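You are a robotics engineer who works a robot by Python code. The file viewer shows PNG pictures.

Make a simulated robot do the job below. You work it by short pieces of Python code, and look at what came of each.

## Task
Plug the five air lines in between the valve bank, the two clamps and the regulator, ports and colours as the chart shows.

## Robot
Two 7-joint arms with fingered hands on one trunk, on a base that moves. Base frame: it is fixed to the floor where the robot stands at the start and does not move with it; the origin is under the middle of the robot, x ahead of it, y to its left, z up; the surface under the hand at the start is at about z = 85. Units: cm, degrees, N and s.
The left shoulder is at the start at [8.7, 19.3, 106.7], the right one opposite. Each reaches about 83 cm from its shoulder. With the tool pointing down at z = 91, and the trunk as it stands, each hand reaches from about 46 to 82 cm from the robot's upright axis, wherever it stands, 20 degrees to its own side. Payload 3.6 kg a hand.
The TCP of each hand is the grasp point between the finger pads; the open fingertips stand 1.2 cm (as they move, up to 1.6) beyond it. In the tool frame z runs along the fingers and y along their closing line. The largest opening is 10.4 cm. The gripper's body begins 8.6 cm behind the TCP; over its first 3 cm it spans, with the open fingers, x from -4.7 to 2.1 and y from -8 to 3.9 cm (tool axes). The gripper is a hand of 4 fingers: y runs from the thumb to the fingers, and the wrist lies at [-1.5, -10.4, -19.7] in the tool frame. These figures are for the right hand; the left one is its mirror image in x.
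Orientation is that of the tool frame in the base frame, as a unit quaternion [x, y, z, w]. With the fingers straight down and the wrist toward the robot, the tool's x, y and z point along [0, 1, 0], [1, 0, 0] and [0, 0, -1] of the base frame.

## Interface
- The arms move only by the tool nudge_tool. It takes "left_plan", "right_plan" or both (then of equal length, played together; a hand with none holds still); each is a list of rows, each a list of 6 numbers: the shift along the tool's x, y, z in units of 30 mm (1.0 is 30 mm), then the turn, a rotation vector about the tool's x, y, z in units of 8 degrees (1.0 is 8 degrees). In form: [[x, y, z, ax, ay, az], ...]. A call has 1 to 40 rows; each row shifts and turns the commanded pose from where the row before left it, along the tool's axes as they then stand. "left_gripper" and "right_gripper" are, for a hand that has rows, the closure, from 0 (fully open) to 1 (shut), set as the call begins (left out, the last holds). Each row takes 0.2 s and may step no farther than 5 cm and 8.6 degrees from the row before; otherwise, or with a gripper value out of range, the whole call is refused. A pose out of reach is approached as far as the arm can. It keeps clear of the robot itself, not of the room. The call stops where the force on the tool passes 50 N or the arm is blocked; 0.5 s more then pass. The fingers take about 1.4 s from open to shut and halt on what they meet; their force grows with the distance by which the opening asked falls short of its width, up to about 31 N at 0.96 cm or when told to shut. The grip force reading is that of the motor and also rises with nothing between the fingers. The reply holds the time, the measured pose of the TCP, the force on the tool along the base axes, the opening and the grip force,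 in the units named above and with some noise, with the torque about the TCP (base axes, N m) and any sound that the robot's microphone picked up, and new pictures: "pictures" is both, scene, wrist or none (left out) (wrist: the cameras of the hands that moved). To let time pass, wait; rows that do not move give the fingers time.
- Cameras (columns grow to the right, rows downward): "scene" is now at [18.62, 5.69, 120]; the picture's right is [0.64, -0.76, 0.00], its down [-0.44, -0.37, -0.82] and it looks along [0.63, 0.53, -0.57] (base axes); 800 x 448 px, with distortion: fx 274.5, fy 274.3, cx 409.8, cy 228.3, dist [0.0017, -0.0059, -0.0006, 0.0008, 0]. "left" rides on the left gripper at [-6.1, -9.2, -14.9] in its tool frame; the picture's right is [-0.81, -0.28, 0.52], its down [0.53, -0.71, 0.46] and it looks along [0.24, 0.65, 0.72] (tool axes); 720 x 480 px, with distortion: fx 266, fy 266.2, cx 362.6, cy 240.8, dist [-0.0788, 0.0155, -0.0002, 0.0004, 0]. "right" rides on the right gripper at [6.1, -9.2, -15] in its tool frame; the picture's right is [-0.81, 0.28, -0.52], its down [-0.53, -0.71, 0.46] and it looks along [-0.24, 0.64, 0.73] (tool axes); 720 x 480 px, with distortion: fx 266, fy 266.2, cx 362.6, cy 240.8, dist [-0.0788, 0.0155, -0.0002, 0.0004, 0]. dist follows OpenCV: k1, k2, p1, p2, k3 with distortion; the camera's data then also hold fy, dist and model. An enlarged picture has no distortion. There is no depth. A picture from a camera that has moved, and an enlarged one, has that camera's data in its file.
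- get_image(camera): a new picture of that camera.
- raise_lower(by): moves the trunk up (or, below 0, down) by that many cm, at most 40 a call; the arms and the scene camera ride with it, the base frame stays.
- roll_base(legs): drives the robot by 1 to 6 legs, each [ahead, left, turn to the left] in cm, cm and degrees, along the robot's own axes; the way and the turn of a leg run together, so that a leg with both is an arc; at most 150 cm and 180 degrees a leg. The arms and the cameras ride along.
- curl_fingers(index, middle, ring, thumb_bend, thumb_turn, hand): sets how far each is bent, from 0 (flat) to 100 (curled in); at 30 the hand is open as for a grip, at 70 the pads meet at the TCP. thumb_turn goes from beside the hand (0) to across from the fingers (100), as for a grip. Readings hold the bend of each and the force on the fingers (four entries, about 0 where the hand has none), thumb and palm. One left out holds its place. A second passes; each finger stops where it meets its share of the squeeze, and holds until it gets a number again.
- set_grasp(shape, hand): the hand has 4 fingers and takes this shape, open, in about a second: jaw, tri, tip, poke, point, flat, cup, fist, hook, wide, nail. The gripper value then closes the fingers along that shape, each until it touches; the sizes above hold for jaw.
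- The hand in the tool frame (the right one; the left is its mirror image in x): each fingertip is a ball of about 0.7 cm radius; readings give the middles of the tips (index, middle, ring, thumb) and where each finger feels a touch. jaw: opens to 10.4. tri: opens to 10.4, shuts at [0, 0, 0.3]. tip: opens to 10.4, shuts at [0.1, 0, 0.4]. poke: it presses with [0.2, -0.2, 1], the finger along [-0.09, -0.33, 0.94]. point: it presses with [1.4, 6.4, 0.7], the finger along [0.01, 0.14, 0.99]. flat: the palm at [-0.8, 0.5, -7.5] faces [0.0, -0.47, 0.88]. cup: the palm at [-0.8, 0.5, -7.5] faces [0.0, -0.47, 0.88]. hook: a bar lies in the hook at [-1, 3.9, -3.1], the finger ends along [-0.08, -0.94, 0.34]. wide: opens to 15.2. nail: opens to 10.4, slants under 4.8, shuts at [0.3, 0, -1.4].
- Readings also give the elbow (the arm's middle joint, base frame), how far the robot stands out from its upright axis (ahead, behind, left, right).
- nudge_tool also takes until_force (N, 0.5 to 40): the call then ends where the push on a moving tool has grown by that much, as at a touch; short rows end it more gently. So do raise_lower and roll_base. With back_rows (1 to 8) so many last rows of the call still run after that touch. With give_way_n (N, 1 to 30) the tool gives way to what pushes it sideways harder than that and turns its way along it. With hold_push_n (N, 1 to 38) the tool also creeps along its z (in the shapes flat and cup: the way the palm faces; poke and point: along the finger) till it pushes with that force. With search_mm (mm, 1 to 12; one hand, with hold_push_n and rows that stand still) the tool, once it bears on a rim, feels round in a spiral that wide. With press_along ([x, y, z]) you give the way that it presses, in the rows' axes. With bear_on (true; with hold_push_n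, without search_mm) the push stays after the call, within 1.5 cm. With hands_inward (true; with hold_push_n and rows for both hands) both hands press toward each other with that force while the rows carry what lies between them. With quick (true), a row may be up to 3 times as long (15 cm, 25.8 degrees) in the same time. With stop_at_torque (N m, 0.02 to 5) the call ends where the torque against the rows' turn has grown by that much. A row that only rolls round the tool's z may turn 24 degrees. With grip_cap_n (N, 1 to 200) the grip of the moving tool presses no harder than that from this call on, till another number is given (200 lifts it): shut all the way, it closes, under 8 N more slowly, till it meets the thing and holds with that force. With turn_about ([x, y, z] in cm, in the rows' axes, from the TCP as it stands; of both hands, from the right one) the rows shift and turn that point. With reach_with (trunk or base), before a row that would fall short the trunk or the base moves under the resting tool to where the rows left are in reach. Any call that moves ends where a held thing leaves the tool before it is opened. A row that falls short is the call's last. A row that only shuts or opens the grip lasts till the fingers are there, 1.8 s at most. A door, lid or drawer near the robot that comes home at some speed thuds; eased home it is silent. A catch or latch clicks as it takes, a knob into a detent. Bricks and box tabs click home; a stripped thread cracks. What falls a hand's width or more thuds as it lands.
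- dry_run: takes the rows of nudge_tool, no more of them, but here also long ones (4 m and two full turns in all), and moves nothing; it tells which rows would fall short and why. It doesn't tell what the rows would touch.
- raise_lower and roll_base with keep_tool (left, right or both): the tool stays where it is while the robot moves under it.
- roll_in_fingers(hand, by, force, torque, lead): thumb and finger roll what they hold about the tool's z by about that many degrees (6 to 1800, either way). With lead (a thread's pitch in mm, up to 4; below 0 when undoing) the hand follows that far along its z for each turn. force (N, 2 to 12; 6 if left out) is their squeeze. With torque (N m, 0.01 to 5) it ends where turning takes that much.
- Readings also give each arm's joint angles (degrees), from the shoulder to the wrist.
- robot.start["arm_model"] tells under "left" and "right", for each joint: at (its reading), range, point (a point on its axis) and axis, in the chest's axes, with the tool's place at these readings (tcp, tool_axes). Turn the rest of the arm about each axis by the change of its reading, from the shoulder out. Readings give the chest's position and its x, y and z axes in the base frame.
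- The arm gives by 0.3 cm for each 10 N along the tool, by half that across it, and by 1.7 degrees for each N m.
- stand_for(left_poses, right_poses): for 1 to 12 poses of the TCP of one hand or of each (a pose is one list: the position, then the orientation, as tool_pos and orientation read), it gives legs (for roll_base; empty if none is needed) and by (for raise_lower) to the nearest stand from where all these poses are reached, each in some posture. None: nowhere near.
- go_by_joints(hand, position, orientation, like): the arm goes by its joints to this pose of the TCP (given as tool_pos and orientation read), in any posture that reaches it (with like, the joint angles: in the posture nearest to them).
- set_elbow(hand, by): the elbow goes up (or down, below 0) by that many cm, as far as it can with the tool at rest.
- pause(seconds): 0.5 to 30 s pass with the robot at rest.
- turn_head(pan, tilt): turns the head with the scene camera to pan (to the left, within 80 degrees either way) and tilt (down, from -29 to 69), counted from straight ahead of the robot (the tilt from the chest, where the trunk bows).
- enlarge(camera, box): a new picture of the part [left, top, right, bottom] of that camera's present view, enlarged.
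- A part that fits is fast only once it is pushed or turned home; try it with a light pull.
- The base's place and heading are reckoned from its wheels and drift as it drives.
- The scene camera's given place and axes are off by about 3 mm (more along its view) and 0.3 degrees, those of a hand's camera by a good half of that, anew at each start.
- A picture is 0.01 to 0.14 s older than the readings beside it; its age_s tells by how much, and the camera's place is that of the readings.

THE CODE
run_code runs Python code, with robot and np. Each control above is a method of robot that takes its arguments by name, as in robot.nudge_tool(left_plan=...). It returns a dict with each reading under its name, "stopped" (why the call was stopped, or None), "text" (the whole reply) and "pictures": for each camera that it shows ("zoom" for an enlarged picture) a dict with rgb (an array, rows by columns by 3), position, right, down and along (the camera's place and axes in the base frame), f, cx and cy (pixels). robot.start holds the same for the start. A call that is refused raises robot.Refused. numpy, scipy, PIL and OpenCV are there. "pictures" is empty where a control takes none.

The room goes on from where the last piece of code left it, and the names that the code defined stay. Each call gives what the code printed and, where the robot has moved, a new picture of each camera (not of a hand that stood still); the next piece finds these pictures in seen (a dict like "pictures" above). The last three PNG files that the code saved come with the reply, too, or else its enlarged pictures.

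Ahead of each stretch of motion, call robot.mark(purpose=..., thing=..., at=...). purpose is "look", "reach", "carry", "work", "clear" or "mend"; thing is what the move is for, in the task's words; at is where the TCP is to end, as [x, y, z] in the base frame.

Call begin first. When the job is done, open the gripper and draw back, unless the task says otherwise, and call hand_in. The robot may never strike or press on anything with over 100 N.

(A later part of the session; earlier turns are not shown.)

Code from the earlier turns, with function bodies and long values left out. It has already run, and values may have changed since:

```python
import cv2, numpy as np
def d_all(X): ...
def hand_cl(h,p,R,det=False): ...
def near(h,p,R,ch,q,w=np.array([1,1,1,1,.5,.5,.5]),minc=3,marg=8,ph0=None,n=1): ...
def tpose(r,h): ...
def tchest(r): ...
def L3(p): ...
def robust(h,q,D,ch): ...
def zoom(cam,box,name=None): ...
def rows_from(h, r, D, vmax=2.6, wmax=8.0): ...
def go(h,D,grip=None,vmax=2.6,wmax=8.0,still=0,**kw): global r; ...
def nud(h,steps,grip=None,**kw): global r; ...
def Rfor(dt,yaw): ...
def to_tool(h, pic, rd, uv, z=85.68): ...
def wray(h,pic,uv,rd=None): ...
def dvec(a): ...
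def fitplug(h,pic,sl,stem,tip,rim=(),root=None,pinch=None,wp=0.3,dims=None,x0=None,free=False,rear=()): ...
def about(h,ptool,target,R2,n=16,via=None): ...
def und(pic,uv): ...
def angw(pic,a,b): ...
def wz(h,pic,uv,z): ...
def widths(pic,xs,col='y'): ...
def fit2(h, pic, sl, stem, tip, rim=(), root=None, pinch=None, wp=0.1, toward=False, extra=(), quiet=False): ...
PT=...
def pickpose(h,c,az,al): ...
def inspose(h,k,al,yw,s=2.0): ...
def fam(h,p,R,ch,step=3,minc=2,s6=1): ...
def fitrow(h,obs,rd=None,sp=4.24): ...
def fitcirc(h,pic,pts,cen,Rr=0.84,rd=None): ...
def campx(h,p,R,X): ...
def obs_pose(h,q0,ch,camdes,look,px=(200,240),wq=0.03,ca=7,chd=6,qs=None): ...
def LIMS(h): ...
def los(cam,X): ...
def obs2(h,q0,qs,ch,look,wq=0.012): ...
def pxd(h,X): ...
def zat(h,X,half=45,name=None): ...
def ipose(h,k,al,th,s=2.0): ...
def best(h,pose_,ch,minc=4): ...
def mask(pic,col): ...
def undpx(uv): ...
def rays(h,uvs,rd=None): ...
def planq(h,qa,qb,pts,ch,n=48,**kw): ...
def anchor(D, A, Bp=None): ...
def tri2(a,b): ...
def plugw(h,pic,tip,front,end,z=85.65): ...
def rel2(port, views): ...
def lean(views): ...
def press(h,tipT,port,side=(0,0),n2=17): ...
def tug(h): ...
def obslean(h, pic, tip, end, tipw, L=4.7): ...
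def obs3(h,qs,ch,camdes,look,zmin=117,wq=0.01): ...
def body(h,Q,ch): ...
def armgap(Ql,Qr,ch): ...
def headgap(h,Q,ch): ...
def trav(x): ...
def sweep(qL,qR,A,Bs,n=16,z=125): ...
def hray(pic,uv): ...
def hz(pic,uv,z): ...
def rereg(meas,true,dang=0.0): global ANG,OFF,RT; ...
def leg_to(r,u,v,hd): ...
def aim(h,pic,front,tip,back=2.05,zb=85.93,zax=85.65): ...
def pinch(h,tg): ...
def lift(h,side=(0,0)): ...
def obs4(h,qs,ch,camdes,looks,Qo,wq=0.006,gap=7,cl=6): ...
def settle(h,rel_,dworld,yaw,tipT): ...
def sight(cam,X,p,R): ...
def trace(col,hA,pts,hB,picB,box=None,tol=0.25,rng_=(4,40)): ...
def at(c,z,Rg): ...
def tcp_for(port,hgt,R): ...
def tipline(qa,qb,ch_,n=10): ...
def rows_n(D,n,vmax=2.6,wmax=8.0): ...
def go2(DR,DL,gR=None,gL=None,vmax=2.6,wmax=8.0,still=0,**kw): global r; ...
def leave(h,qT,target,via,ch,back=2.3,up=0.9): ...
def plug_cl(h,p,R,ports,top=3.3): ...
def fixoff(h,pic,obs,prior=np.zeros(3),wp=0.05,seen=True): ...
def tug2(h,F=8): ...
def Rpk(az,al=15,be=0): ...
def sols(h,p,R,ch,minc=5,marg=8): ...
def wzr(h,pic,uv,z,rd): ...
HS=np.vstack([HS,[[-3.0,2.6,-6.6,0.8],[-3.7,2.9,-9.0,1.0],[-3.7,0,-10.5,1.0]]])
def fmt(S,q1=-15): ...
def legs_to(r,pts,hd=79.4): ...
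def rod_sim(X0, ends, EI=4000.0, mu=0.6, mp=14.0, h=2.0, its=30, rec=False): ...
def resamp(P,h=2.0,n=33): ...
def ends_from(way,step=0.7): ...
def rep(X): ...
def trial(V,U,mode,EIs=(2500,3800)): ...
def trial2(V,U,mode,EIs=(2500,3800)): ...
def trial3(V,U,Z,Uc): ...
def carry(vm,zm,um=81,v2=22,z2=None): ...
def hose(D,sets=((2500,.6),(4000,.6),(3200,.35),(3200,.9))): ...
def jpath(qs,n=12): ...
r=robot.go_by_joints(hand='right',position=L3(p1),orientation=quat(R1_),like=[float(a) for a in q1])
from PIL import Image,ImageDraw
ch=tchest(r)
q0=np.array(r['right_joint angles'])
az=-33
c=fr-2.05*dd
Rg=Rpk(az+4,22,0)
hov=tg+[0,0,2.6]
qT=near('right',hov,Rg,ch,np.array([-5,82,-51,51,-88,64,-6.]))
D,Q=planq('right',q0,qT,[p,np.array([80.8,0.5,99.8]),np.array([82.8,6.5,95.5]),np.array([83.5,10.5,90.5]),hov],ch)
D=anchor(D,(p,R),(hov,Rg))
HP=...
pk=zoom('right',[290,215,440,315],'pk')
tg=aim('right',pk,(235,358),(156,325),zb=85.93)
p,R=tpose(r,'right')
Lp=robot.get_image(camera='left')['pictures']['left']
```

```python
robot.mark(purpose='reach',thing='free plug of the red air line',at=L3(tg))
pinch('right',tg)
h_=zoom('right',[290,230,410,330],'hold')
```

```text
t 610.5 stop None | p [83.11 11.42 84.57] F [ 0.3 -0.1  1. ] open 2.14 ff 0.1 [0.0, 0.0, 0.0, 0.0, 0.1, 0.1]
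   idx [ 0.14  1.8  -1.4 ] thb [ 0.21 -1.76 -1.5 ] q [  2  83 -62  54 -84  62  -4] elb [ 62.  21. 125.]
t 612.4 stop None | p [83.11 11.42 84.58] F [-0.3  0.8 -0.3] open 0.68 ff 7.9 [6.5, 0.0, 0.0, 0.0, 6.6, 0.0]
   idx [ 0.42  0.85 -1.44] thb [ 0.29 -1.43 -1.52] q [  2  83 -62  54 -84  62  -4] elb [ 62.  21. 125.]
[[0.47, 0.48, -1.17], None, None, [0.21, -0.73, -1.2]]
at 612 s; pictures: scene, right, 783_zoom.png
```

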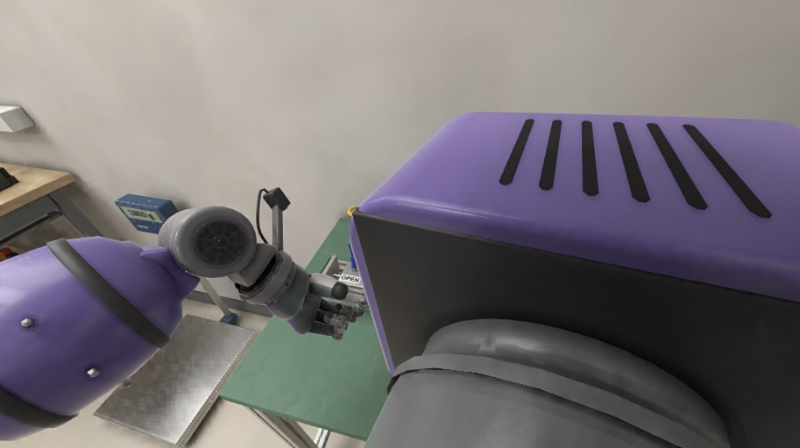

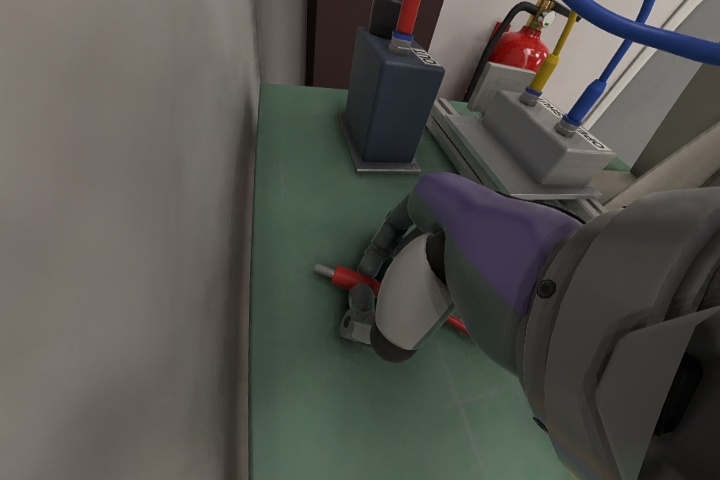

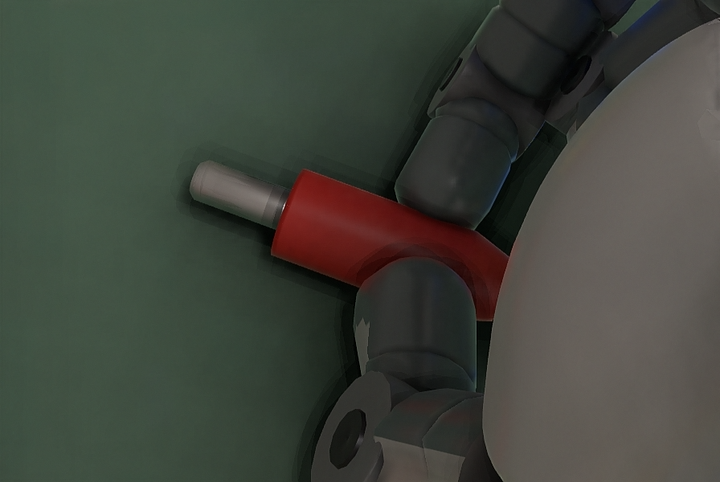

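```python
p,R=tpose(r,'right')
robot.mark(purpose='carry',thing='red air line plug to port P',at=L3(p+[-0.8,0,3.5]))
lift('right',(-0.8,0))
h_=zoom('right',[290,230,410,330],'hold')
_=zat('left',np.array([72,12,97]),100,'oR')
```

```text
t 614.1 stop None | p [82.25 11.35 87.97] F [-0.7  0.4  0. ] open 0.61 ff 19.9 [17.0, 0.0, 0.0, 0.0, 17.1, 0.0]
   idx [ 0.42  0.85 -1.44] thb [ 0.29 -1.2  -1.48] q [ -1  92 -64  65 -80  59  -1] elb [ 63.  21. 129.]
[[0.17, 0.5, -1.07], None, None, [0.19, -0.69, -1.07]]
at 614 s; pictures: scene, right, 786_zoom.png, 787_zoom.png
```

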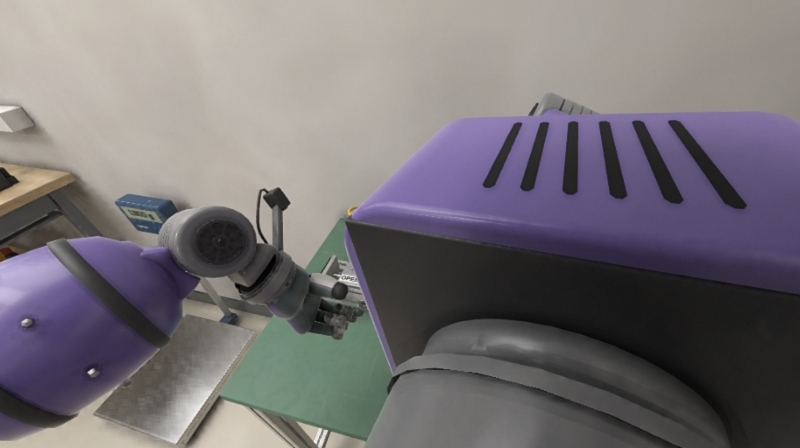

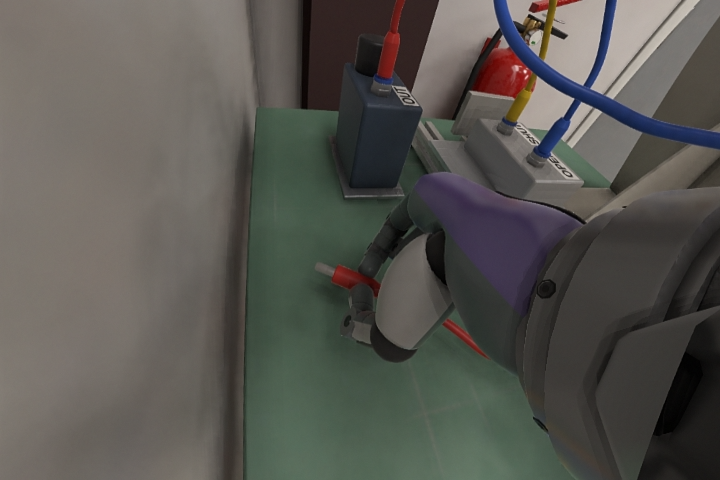

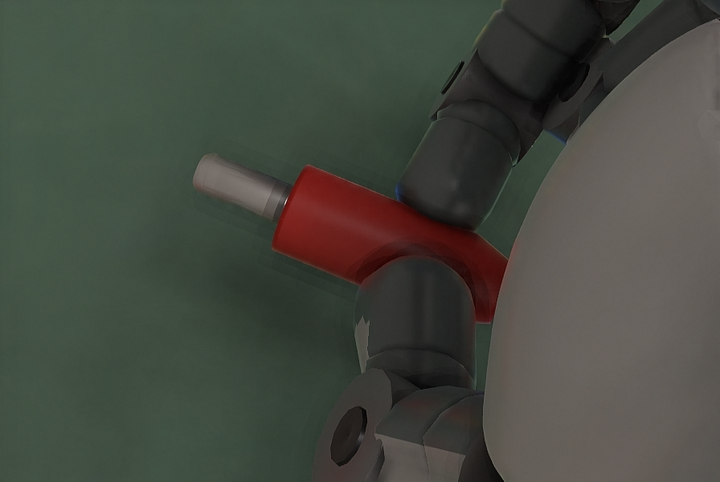

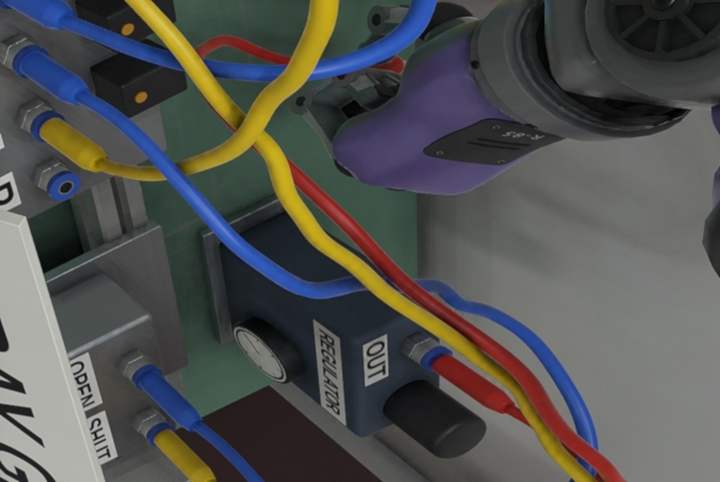

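```python
a_=dict(sl=[(307,165),(398,200),(275,248),(357,284)],stem=[(212,153),(288,186),(196,187),(274,220)],tip=(199,168),rim=[(305,166),(273,245)])
C1,d1=fit2('right',h_,a_['sl'],a_['stem'],a_['tip'],rim=a_['rim'],toward=True)
C2,d2=fit2('right',h_,a_['sl'],a_['stem'],a_['tip'],rim=a_['rim'],toward=False,pinch=(0.2,-0.1,-1.07),wp=0.3)
Rp=robot.get_image(camera='right')['pictures']['right'];Lp=robot.get_image(camera='left')['pictures']['left']
print('blue');trace('b','right',[(502,10),(520,50),(560,82),(600,100),(640,122),(680,133),(715,140)],'left',Lp,rng_=(4,30),tol=0.45)
Image.fromarray(np.array(Lp['rgb']).astype('uint8')).crop((460,180,700,420)).resize((1200,1200),Image.LANCZOS).save('a.png')
for z in(96,100,104,108,112): print(z,(pxd('left',np.array([61.5,17.3,z]))-[460,180])*5,(pxd('left',np.array([61.6,25.8,z]))-[460,180])*5,(pxd('left',np.array([61.6,21.6,z]))-[460,180])*5)
```

```text
front [2.07 0.45 0.27] d [0.96 0.01 0.29] alpha 17.0 yaw 0.5 rms 0.015 | world dir [ 0.87 -0.49  0.09] tip [85.06  9.28 88.62]
front [2.17 0.35 0.13] d [0.84 0.17 0.52] alpha 31.9 yaw 9.6 rms 0.012 | world dir [ 0.77 -0.61 -0.17] tip [85.    9.17 88.42]
blue
(502, 10) [array([ 75.8,   4.3, 103.1])]
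(520, 50) [array([ 75.5,   6.6, 102. ])]
(560, 82) [array([ 74.4,   8.8, 101.5]), array([64.3,  0.2, 99.4])]
(600, 100) [array([ 73.2,  10.3, 101.5]), array([62.7,  3.2, 99.5])]
(640, 122) [array([ 72.1,  11.7, 101.4]), array([61.6,  6.3, 99.4])]
(680, 133) [array([ 71.3,  12.9, 101.6]), array([60.7,  8.4, 99.9])]
(715, 140) [array([ 60.2,  10. , 100.3])]
96 [385.78 655.  ] [345.31 447.27] [368.14 554.42]
100 [486.93 740.99] [455.48 522.65] [473.89 635.86]
104 [607.21 843.57] [589.32 614.78] [600.89 734.11]
108 [753.68 968.46] [755.88 729.83] [757.05 855.1 ]
112 [ 940.92 1126.73] [973.03 878.98] [ 958.39 1009.95]
at 614 s; pictures: a.png
```

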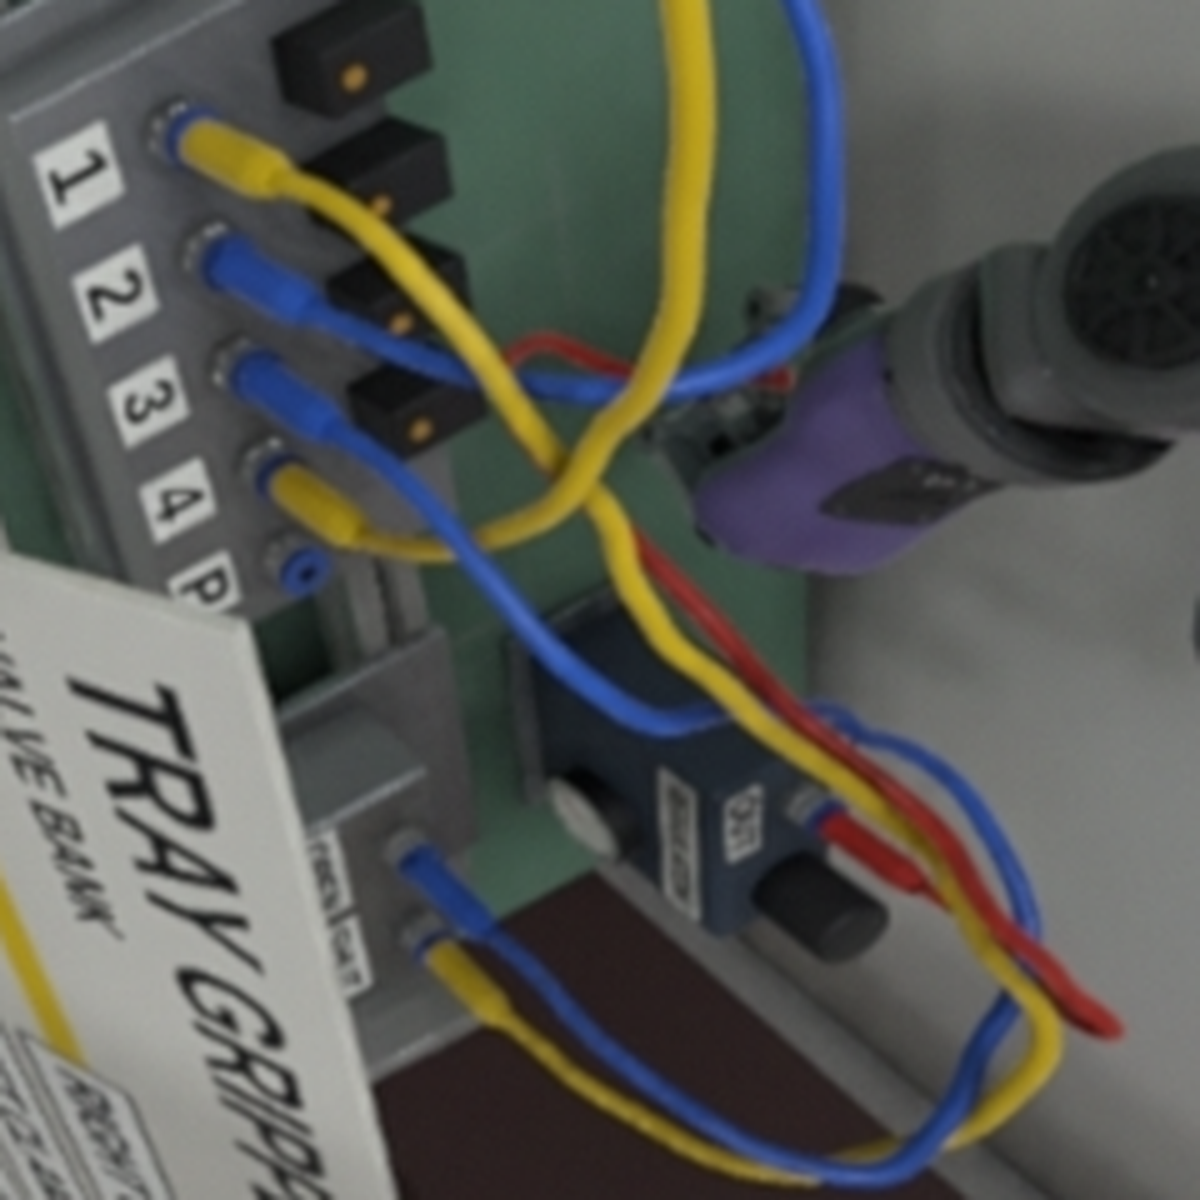

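```python
d=np.array([0.92,0.04,0.39]);d/=np.linalg.norm(d);C=np.array([2.25,0.02,-0.25]);tipT=C+1.44*d
ch=tchest(r);q0=np.array(r['right_joint angles']);p,R=tpose(r,'right')
TH=-17;RI=Rfor(d,TH-90);pI=tcp_for(PT['P'],1.6,RI)
for hg in(1.6,-1.8):
    x=tcp_for(PT['P'],hg,RI);print(np.round(x,1),near('right',x,RI,ch,np.array([-25,94,-45,65,-39,102,-84.]),marg=4),np.round(hand_cl('right',x,RI,True),1))
qT=near('right',pI,RI,ch,np.array([-22,94,-48,65,-39,102,-84.]),marg=4)
D,Q=planq('right',q0,qT,[p,np.array([77.5,11.3,90]),np.array([71,12.5,93.3]),np.array([65,15,97]),pI],ch)
D=anchor(D,(p,R),(pI,RI));robust('right',q0,D,ch)
for i in range(0,49,4):
    a,b=D[i];print(np.round(a,1),np.round(Q[i]).astype(int),'tip',np.round(a+b@tipT,1),'dir',np.round(b@d,2),'env %.1f'%hand_cl('right',a,b),'plug %.1f'%d_all((a+b@tipT)[None])[0])
print(robot.dry_run(right_plan=rows_from('right',r,D))['text'][:300])
```

```text
[60.4 17.6 97.6] [-28.05  95.86 -48.    64.65 -30.42  99.07 -88.13] [10.5  9.2 10.9  7.2  9.2  7.3  6.9  7.7  4.9  4.5  4.   6.3  4.9  8.4  8.2  6.7  6.4 10.  12.  11.7]
[60.4 17.6 94.2] [-22.31  86.7  -43.5   57.52 -40.2  102.94 -83.67] [8.5 9.2 9.2 7.2 6.3 4.2 4.2 4.4 1.8 1.2 0.8 3.5 2.  5.3 4.9 3.8 3.  6.9 8.9 8.8]
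  end [  2  94 -72  65 -35 101 -85] [ 63.  21. 130.] min arm 9.0 hand 3.2 maxerr [0. 0.]
  end [ -1  94 -70  65 -35 101 -86] [ 63.  21. 130.] min arm 9.0 hand 3.2 maxerr [0. 0.]
  end [ 28  94 -95  65 -38 102 -84] [ 63.  20. 130.] min arm 9.0 hand 3.2 maxerr [0. 0.]
[82.3 11.3 88. ] [ -1  92 -64  65 -80  59  -1] tip [85.2  9.6 89. ] dir [ 0.86 -0.52 -0.02] env 3.4 plug 4.0
[80.4 11.3 88.7] [ -2  93 -63  66 -76  63  -8] tip [83.5  9.6 89.4] dir [ 0.85 -0.51 -0.12] env 3.2 plug 4.4
[78.4 11.3 89.6] [ -4  94 -62  66 -71  67 -16] tip [81.6  9.6 89.9] dir [ 0.83 -0.51 -0.22] env 3.2 plug 4.9
[76.5 11.3 90.5] [ -6  95 -60  66 -67  71 -23] tip [79.7  9.7 90.3] dir [ 0.8  -0.5  -0.33] env 3.3 plug 5.3
[74.6 11.6 91.4] [ -8  96 -59  66 -63  75 -30] tip [77.8 10.  90.8] dir [ 0.75 -0.48 -0.44] env 3.4 plug 5.8
[72.8 12.  92.3] [-10  97 -58  66 -59  79 -38] tip [75.8 10.5 91.3] dir [ 0.69 -0.46 -0.55] env 3.5 plug 6.3
[70.9 12.5 93.4] [-12  97 -57  66 -55  82 -45] tip [73.9 11.  91.9] dir [ 0.62 -0.44 -0.65] env 3.8 plug 6.2
[69.2 13.1 94.5] [-14  98 -56  66 -51  86 -52] tip [71.9 11.7 92.6] dir [ 0.53 -0.4  -0.75] env 4.3 plug 5.1
[67.6 13.8 95.7] [-16  99 -55  66 -47  89 -59] tip [70.  12.5 93.4] dir [ 0.43 -0.36 -0.83] env 3.7 plug 3.6
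[65.9 14.6 96.6] [-18  99 -54  66 -43  92 -66] tip [68.  13.4 94. ] dir [ 0.33 -0.3  -0.9 ] env 3.5 plug 2.9
[64.1 15.5 97.2] [-20  98 -53  65 -39  95 -74] tip [65.9 14.5 94.2] dir [ 0.22 -0.22 -0.95] env 3.6 plug 2.8
[62.3 16.5 97.5] [-22  97 -52  65 -35  97 -81] tip [63.7 15.9 94.2] dir [ 0.11 -0.12 -0.99] env 3.8 plug 2.2
[60.4 17.6 97.6] [-24  96 -51  65 -31  99 -88] tip [61.5 17.3 94.2] dir [ 0.  0. -1.] env 4.0 plug 1.6
every row is in reach
right fingertips at the last pose, as now bent (base frame): [[59.7, 28.0, 97.8], [63.3, 28.7, 100.8], [63.4, 28.7, 102.6], [60.0, 30.1, 98.0]]
at 614 s; pictures: scene
```

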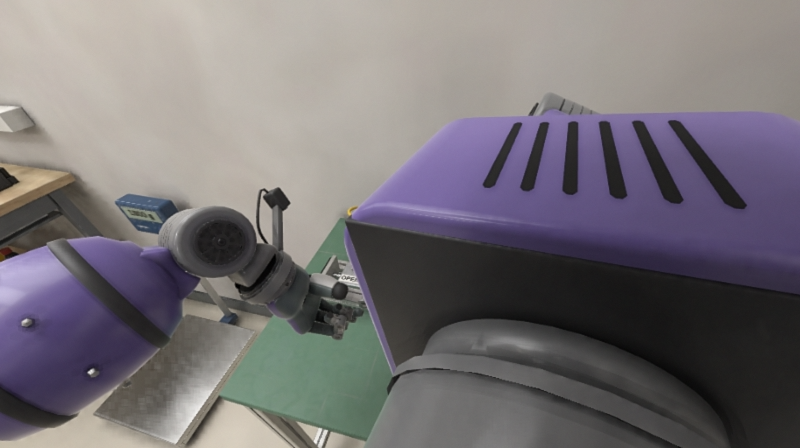

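```python
robot.mark(purpose='carry',thing='red air line plug to port P',at=L3(pI))
DP=D
go('right',DP[:33],vmax=2.0,wmax=6.5)
h_=zoom('right',[290,230,410,330],'hold')
_=zat('left',np.array([68,13,99]),110,'oR')
```

```text
t 616.9 stop None | p [67.56 14.11 95.65] F [-0.5  0.6 -0.7] open 0.61 ff 20.1 [17.0, 0.1, 0.0, 0.0, 17.2, 0.0]
   idx [ 0.42  0.85 -1.44] thb [ 0.29 -1.2  -1.48] q [  1  97 -67  66 -51  92 -57] elb [ 63.  22. 132.]
at 617 s; pictures: scene, right, 794_zoom.png, 795_zoom.png
```

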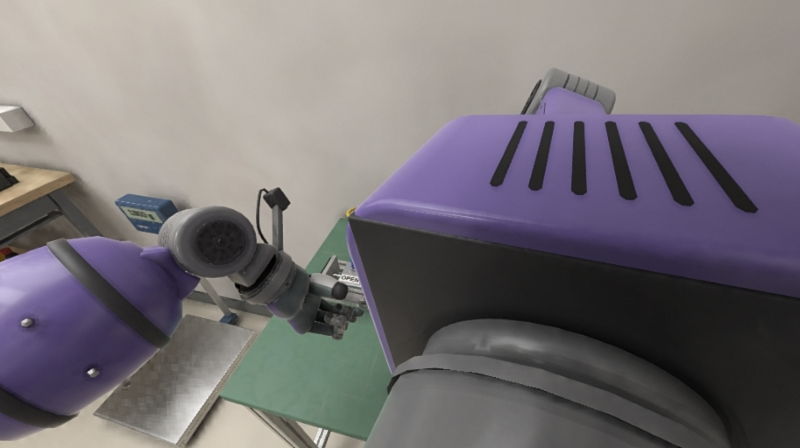

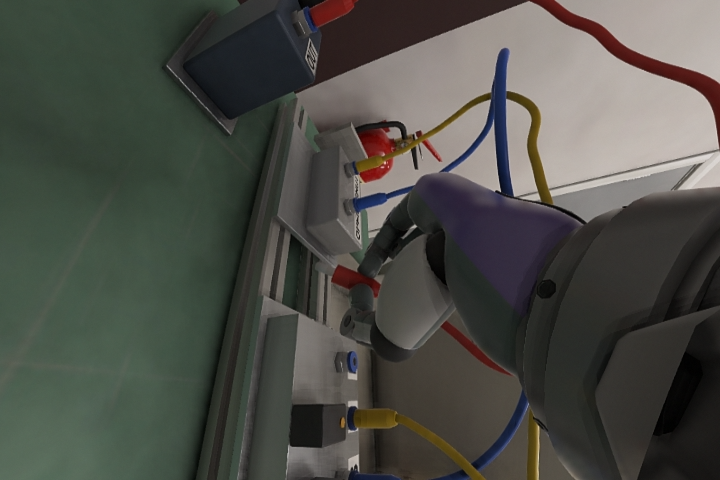

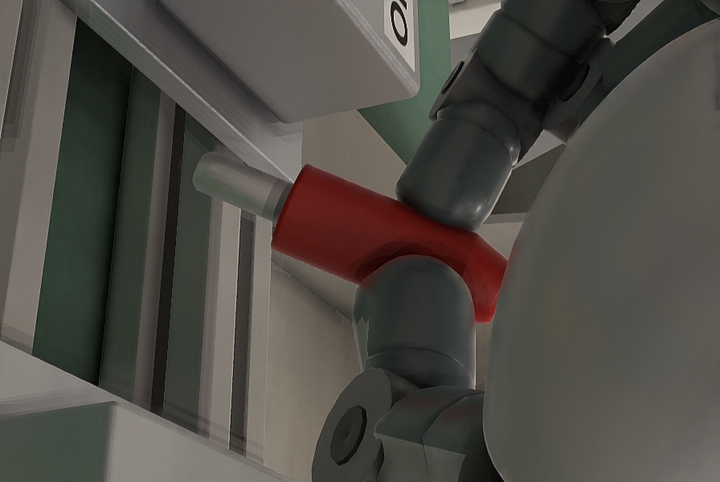

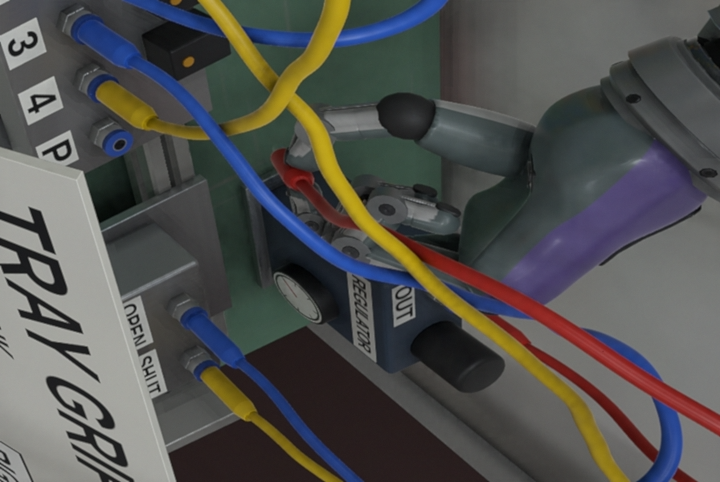

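```python
p,R=tpose(r,'right')
go('right',anchor(DP[32:],(p,R),(pI,RI)),vmax=1.5,wmax=6,still=1)
p3=zoom('right',[255,215,390,305],'p3')
o3=zat('left',PT['P']+[0,0,2],22,'o3')
_=zat('left',np.array([66,13,100]),110,'oR')
```

```text
t 618.8 stop None | p [60.44 17.43 97.82] F [-0.5  0.3 -0.5] open 0.6 ff 20.0 [17.0, 0.1, 0.0, 0.0, 17.6, 0.0]
   idx [ 0.42  0.85 -1.44] thb [ 0.29 -1.2  -1.48] q [  1  95 -72  65 -35 100 -86] elb [ 63.  21. 130.]
at 619 s; pictures: scene, right, 798_zoom.png, 799_zoom.png, 800_zoom.png
```

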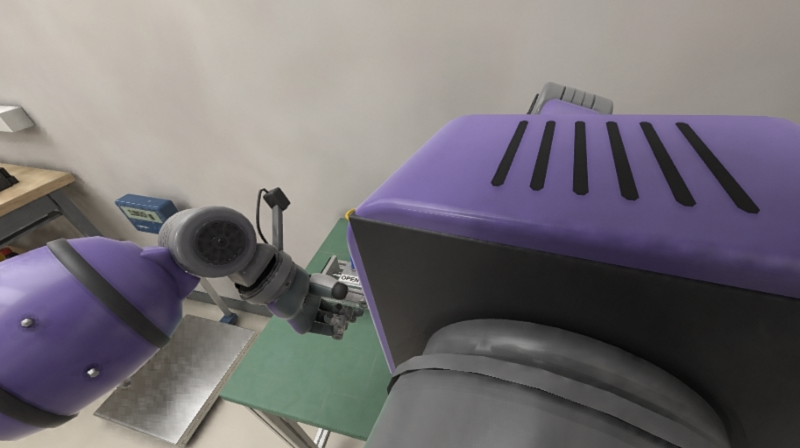

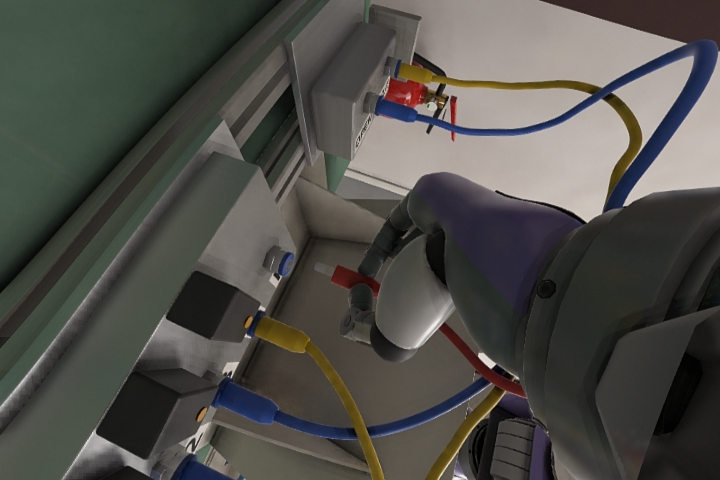

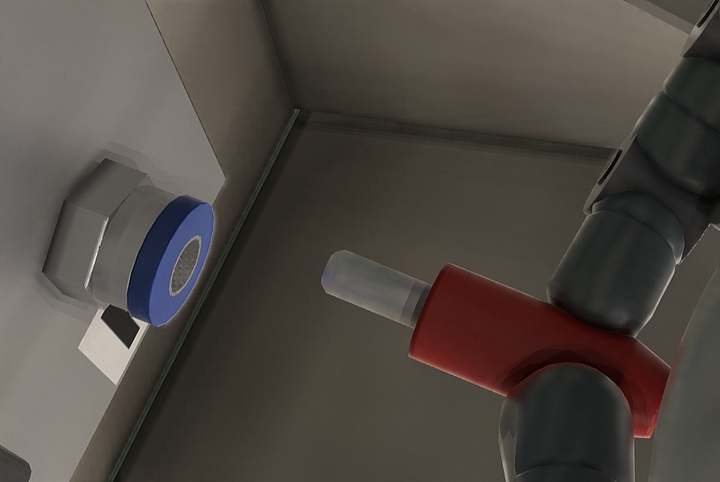

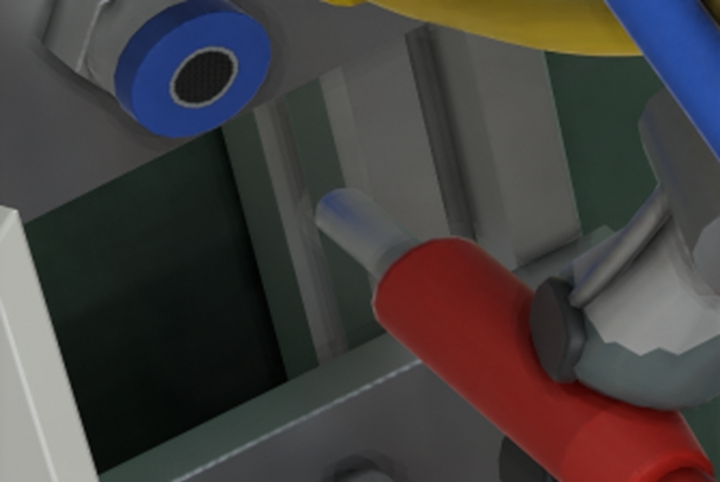

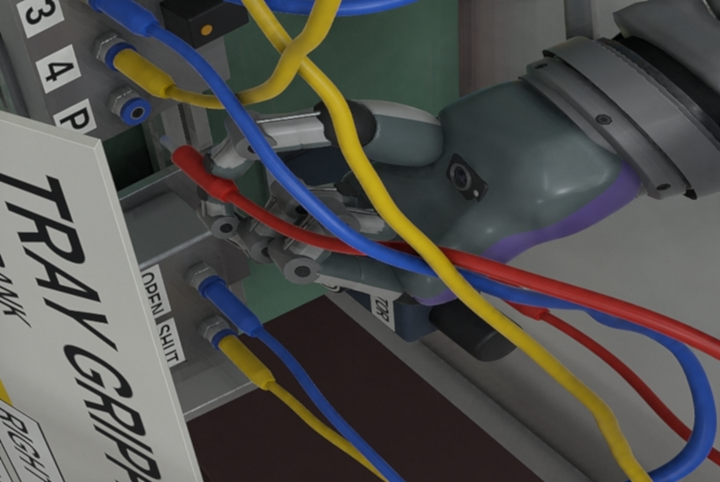

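```python
port=PT['P'].copy()
rl=rel2(port,[('left',o3,(205,77),[(339,208)]),('right',p3,(186,265),[(332,271)])])
dw=lean([('left',o3,(339,208),(625,448)),('right',p3,(332,271),(428,310))])
dw2=lean([('left',o3,(339,208),(425,283)),('right',p3,(332,271),(520,348))])
p,R=tpose(r,'right');print(p+R@tipT-port, R.T@(port+rl[0]-p), R.T@dw)
```

```text
rel [ 0.07 -0.6   1.78] miss 0.04
  planes meet at 80 deg; side leans [np.float64(-1.0), np.float64(-1.1)] [[-0.91 -0.41 -0.02]
 [-0.25  0.97 -0.02]]
  dir [ 0.03 -0.01 -1.  ]
  planes meet at 81 deg; side leans [np.float64(-2.0), np.float64(-1.3)] [[-0.92 -0.4  -0.04]
 [-0.25  0.97 -0.02]]
  dir [ 0.04 -0.01 -1.  ]
[ 0.01 -0.16  1.78] [3.63 0.49 0.13] [0.93 0.05 0.36]
at 619 s; pictures: none, as the robot has not moved
```

```python
p,R=tpose(r,'right')
robot.mark(purpose='carry',thing='red air line plug to port P',at=L3(p-rl[0]+[0,0,0.3]))
port,d=settle('right',rl[0],[0.03,-0.01,-1],TH-90,tipT)
p3=zoom('right',[255,215,390,305],'p3')
o3=zat('left',PT['P']+[0,0,1.2],22,'o3')
```

```text
t 620.7 stop None | p [60.66 18.01 96.3 ] F [-0.7  0.5 -0.4] open 0.59 ff 19.8 [17.2, 0.0, 0.0, 0.0, 17.7, 0.1]
   idx [ 0.42  0.85 -1.44] thb [ 0.29 -1.2  -1.48] q [  2  90 -70  59 -37 104 -86] elb [ 62.  21. 128.]
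port [61.46 17.79 92.63] tip [0.18 0.   0.22]
at 621 s; pictures: scene, right, 803_zoom.png, 804_zoom.png
```

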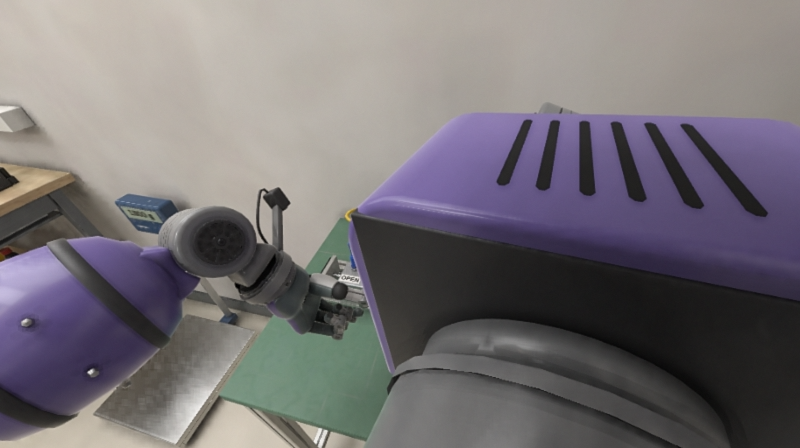

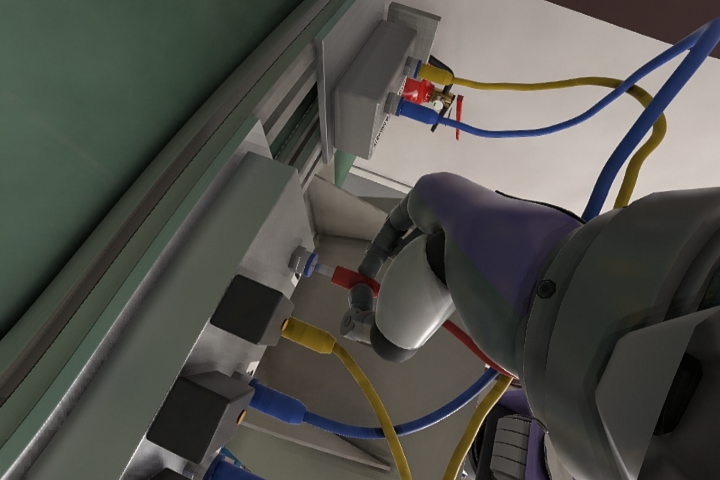

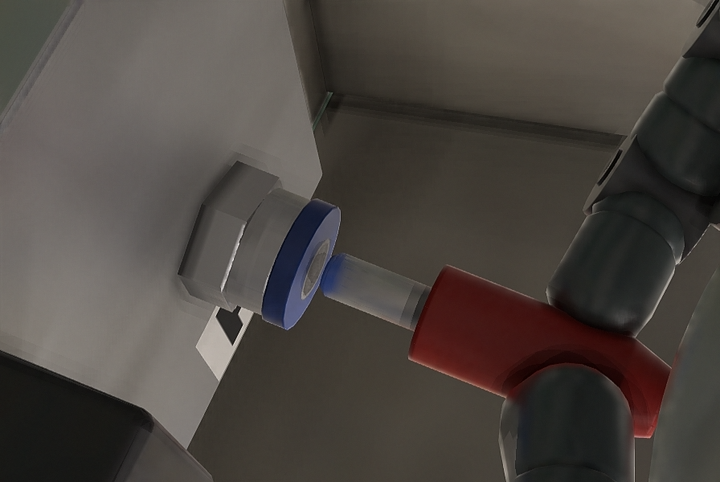

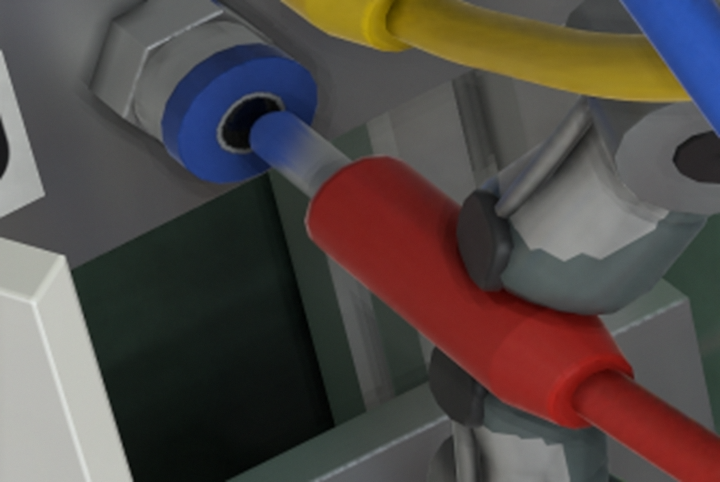

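```python
rl=rel2(port,[('left',o3,(251,122),[(273,131)]),('right',p3,(315,269),[(332,274)])])
dw=lean([('left',o3,(273,131),(590,385)),('right',p3,(332,274),(428,312))])
```

```text
rel [ 0.08 -0.    0.24] miss 0.00
  planes meet at 79 deg; side leans [np.float64(-0.1), np.float64(0.4)] [[-0.9  -0.43 -0.  ]
 [-0.24  0.97  0.01]]
  dir [-0.    0.01 -1.  ]
at 621 s; pictures: none, as the robot has not moved
```

```python
p,R=tpose(r,'right');port=p+R@tipT-rl[0]
robot.mark(purpose='work',thing='press red air line into port P',at=L3(p+[-0.08,0,-1.9]))
hd=press('right',tipT,port,side=-rl[0][:2],n2=16)
p3=zoom('right',[285,230,405,310],'p3')
o3=zat('left',PT['P']+[0,0,1.2],22,'o3')
```

```text
t 622.6 stop None | p [60.51 17.9  95.61] F [ 0.4 -0.1  4.1] open 0.59 ff 19.8 [17.7, 0.0, 0.0, 0.0, 18.2, 0.1]
   idx [ 0.42  0.85 -1.44] thb [ 0.18 -1.15 -1.52] q [  2  89 -70  58 -37 104 -86] elb [ 62.  21. 127.]
depth 0.45 [-0.06 -0.12]
t 626.0 stop None | p [60.56 17.95 94.22] F [ 1.5  1.8 15.8] open 0.57 ff 19.9 [18.0, 0.1, 0.0, 0.0, 21.4, 0.1]
   idx [ 0.42  0.85 -1.44] thb [ 0.09 -1.21 -1.54] q [  3  85 -70  54 -39 105 -86] elb [ 62.  21. 125.]
heard snap [[0.22, 0.48, -1.07], None, None, [0.13, -0.71, -1.09]]
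depth 1.84 [-0.02 -0.07]
at 626 s; pictures: scene, right, 808_zoom.png, 809_zoom.png
```

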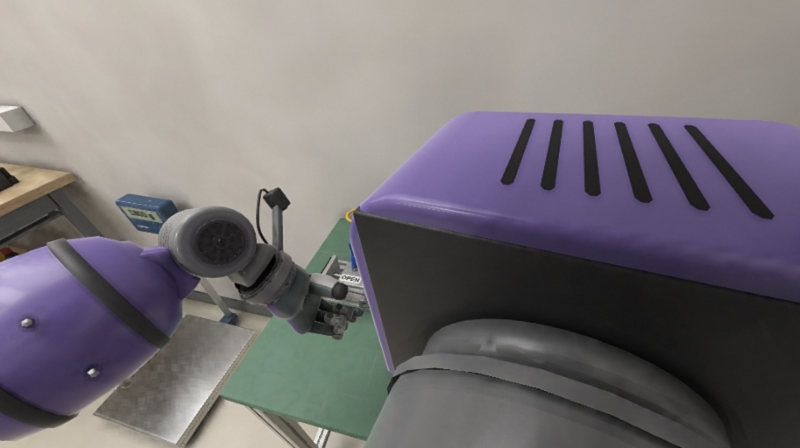

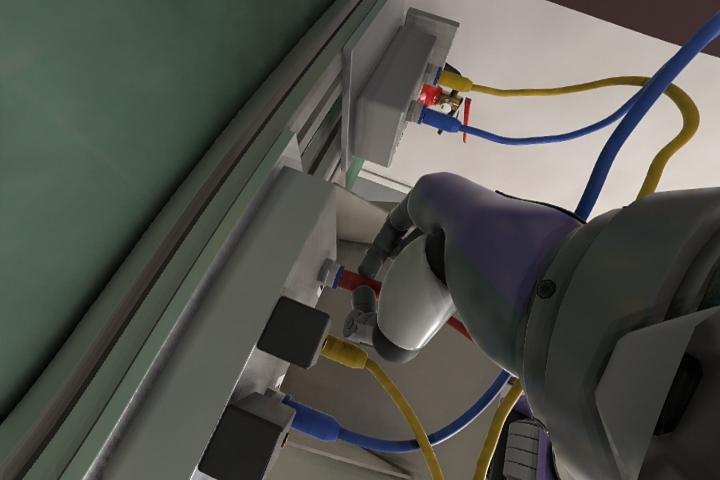

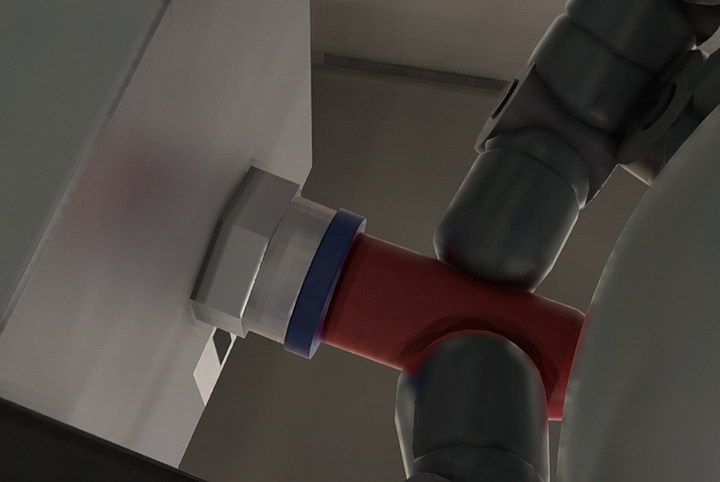

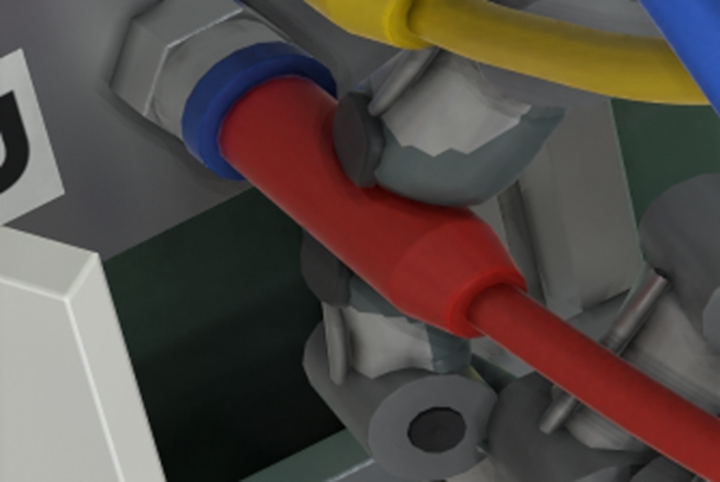

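```python
p,R=tpose(r,'right')
robot.mark(purpose='work',thing='light pull on red air line at port P',at=L3(p+[0,0,1.0]))
s_=tug2('right',8)
_=zoom('right',[305,250,350,280+8],'p4')
```

```text
t 626.9 stop None | p [60.54 17.84 94.25] F [1.4 1.5 0.1] open 0.54 ff 19.8 [18.9, 0.0, 0.0, 0.0, 19.8, 0.0]
   idx [ 0.42  0.85 -1.44] thb [ 0.27 -1.24 -1.51] q [  2  86 -70  56 -38 104 -86] elb [ 63.  21. 126.]
t 628.8 stop stopped in row 7 (right hand): the force on the tool changed by as much as was asked; the commanded pose now lies on the row's line, as far along as the tool got | p [60.47 18.09 94.7 ] F [0.4 0.2 2.1] open 0.42 ff 19.4 [17.9, 0.1, 0.0, 0.1, 18.7, 0.0]
   idx [ 0.4   0.87 -1.28] thb [ 0.4  -1.28 -1.51] q [  2  87 -70  56 -38 104 -86] elb [ 62.  21. 126.]
heard None
at 629 s; pictures: scene, right, 813_zoom.png
```

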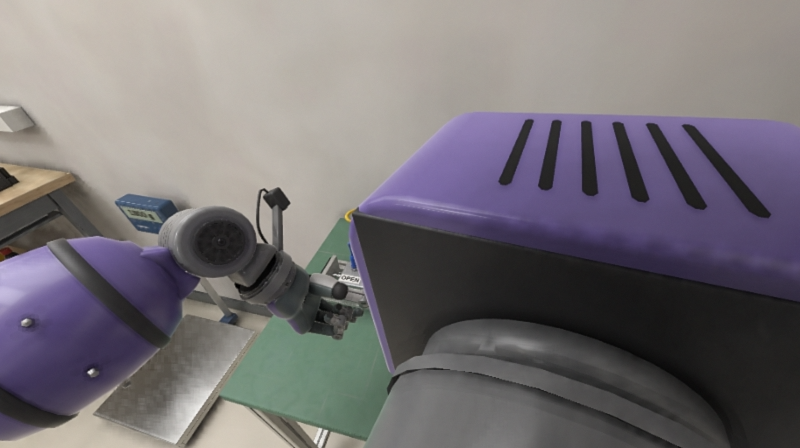

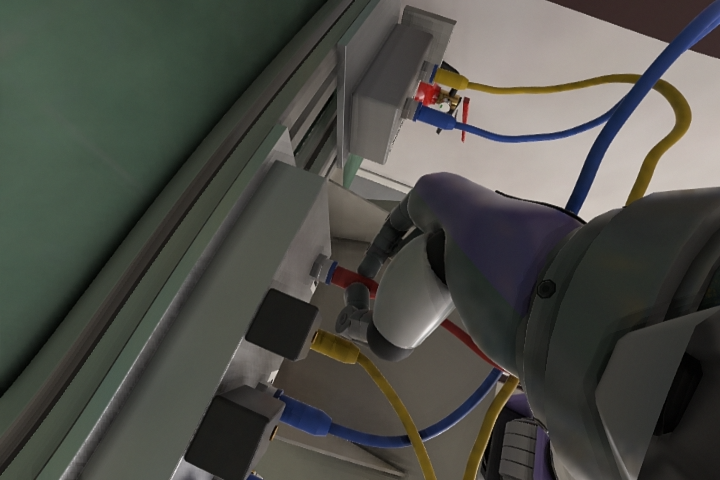

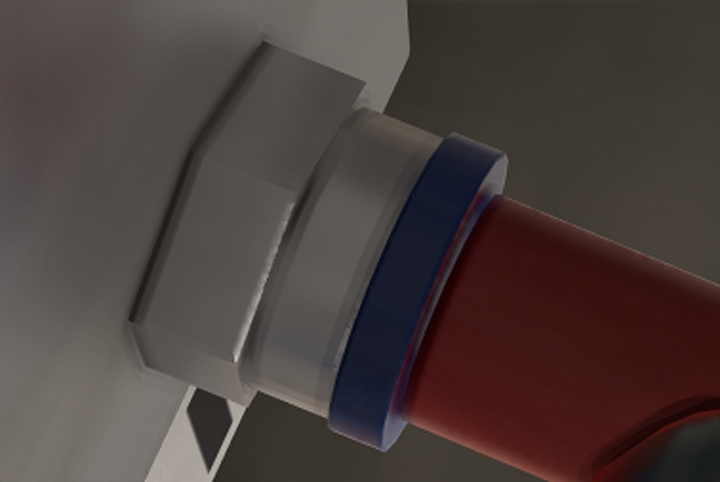

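```python
nud('right',[[0,0,0.13]]*6+[[0,0,0]]*2);print(r.get('heard'))
_=zoom('right',[300,248,345,286],'p4')
```

```text
t 630.6 stop None | p [60.47 17.91 95.35] F [ 1.9  2.3 -3.9] open 0.41 ff 19.9 [17.0, 0.1, 0.0, 0.0, 18.0, 0.0]
   idx [ 0.4   0.87 -1.28] thb [ 0.54 -1.17 -1.46] q [  2  88 -70  58 -38 104 -86] elb [ 63.  21. 127.]
None
at 631 s; pictures: scene, right, 816_zoom.png
```

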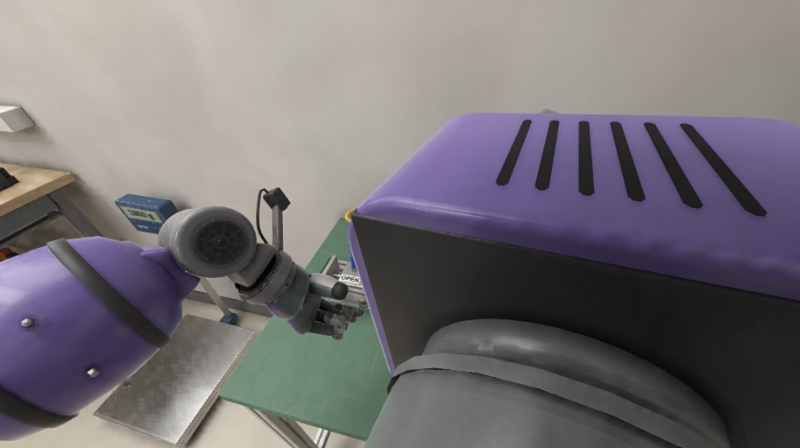

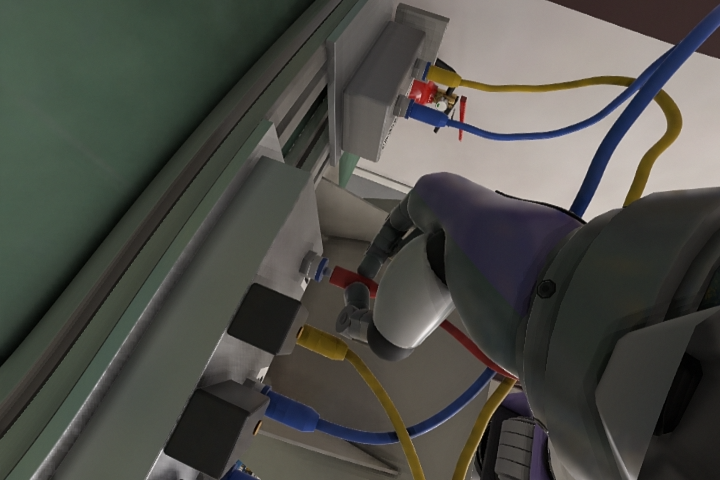

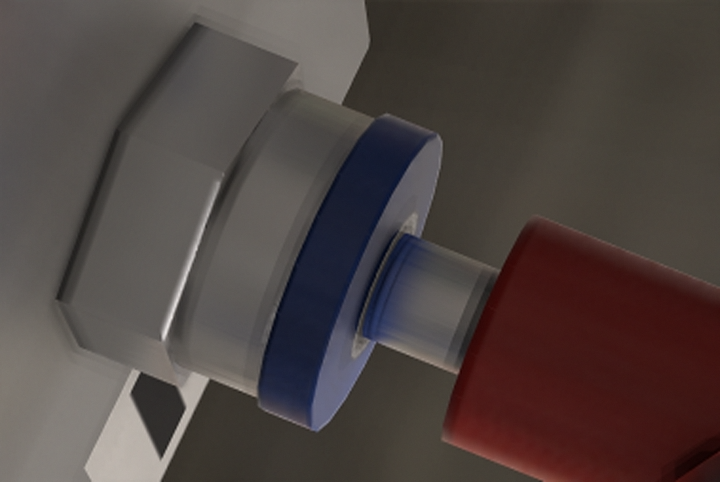

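```python
p,R=tpose(r,'right')
robot.mark(purpose='work',thing='lift freed red plug clear of port P',at=L3(p+[0,0,0.9]))
nud('right',[[0.03,0.03,0.15],[0.03,0.03,0.15],[0,0,0]]);print(r.get('heard'))
_=zoom('right',[290,240,370,293],'p4')
nud('right',[[0,0,0.2],[0,0,0.2],[0,0,0.15],[0,0,0]]);print(r.get('heard'))
p3=zoom('right',[255,215,390,305],'p3')
o3=zat('left',PT['P']+[0,0,1.2],22,'o3')
```

```text
t 631.4 stop None | p [60.43 17.93 95.63] F [ 0.1  1.3 -3.7] open 0.41 ff 20.0 [17.0, 0.1, 0.0, 0.0, 17.5, 0.0]
   idx [ 0.4   0.87 -1.28] thb [ 0.47 -1.2  -1.51] q [  2  89 -70  59 -37 104 -86] elb [ 63.  21. 128.]
None
t 632.4 stop None | p [60.56 18.01 96.29] F [ 0.1 -0.3  0.4] open 0.47 ff 9.2 [9.2, 0.1, 0.0, 0.1, 9.5, 0.0]
   idx [ 0.37  0.91 -1.31] thb [ 0.34 -1.27 -1.54] q [  1  90 -70  60 -36 104 -86] elb [ 63.  21. 128.]
pop
at 633 s; pictures: scene, right, 819_zoom.png, 821_zoom.png, 822_zoom.png
```

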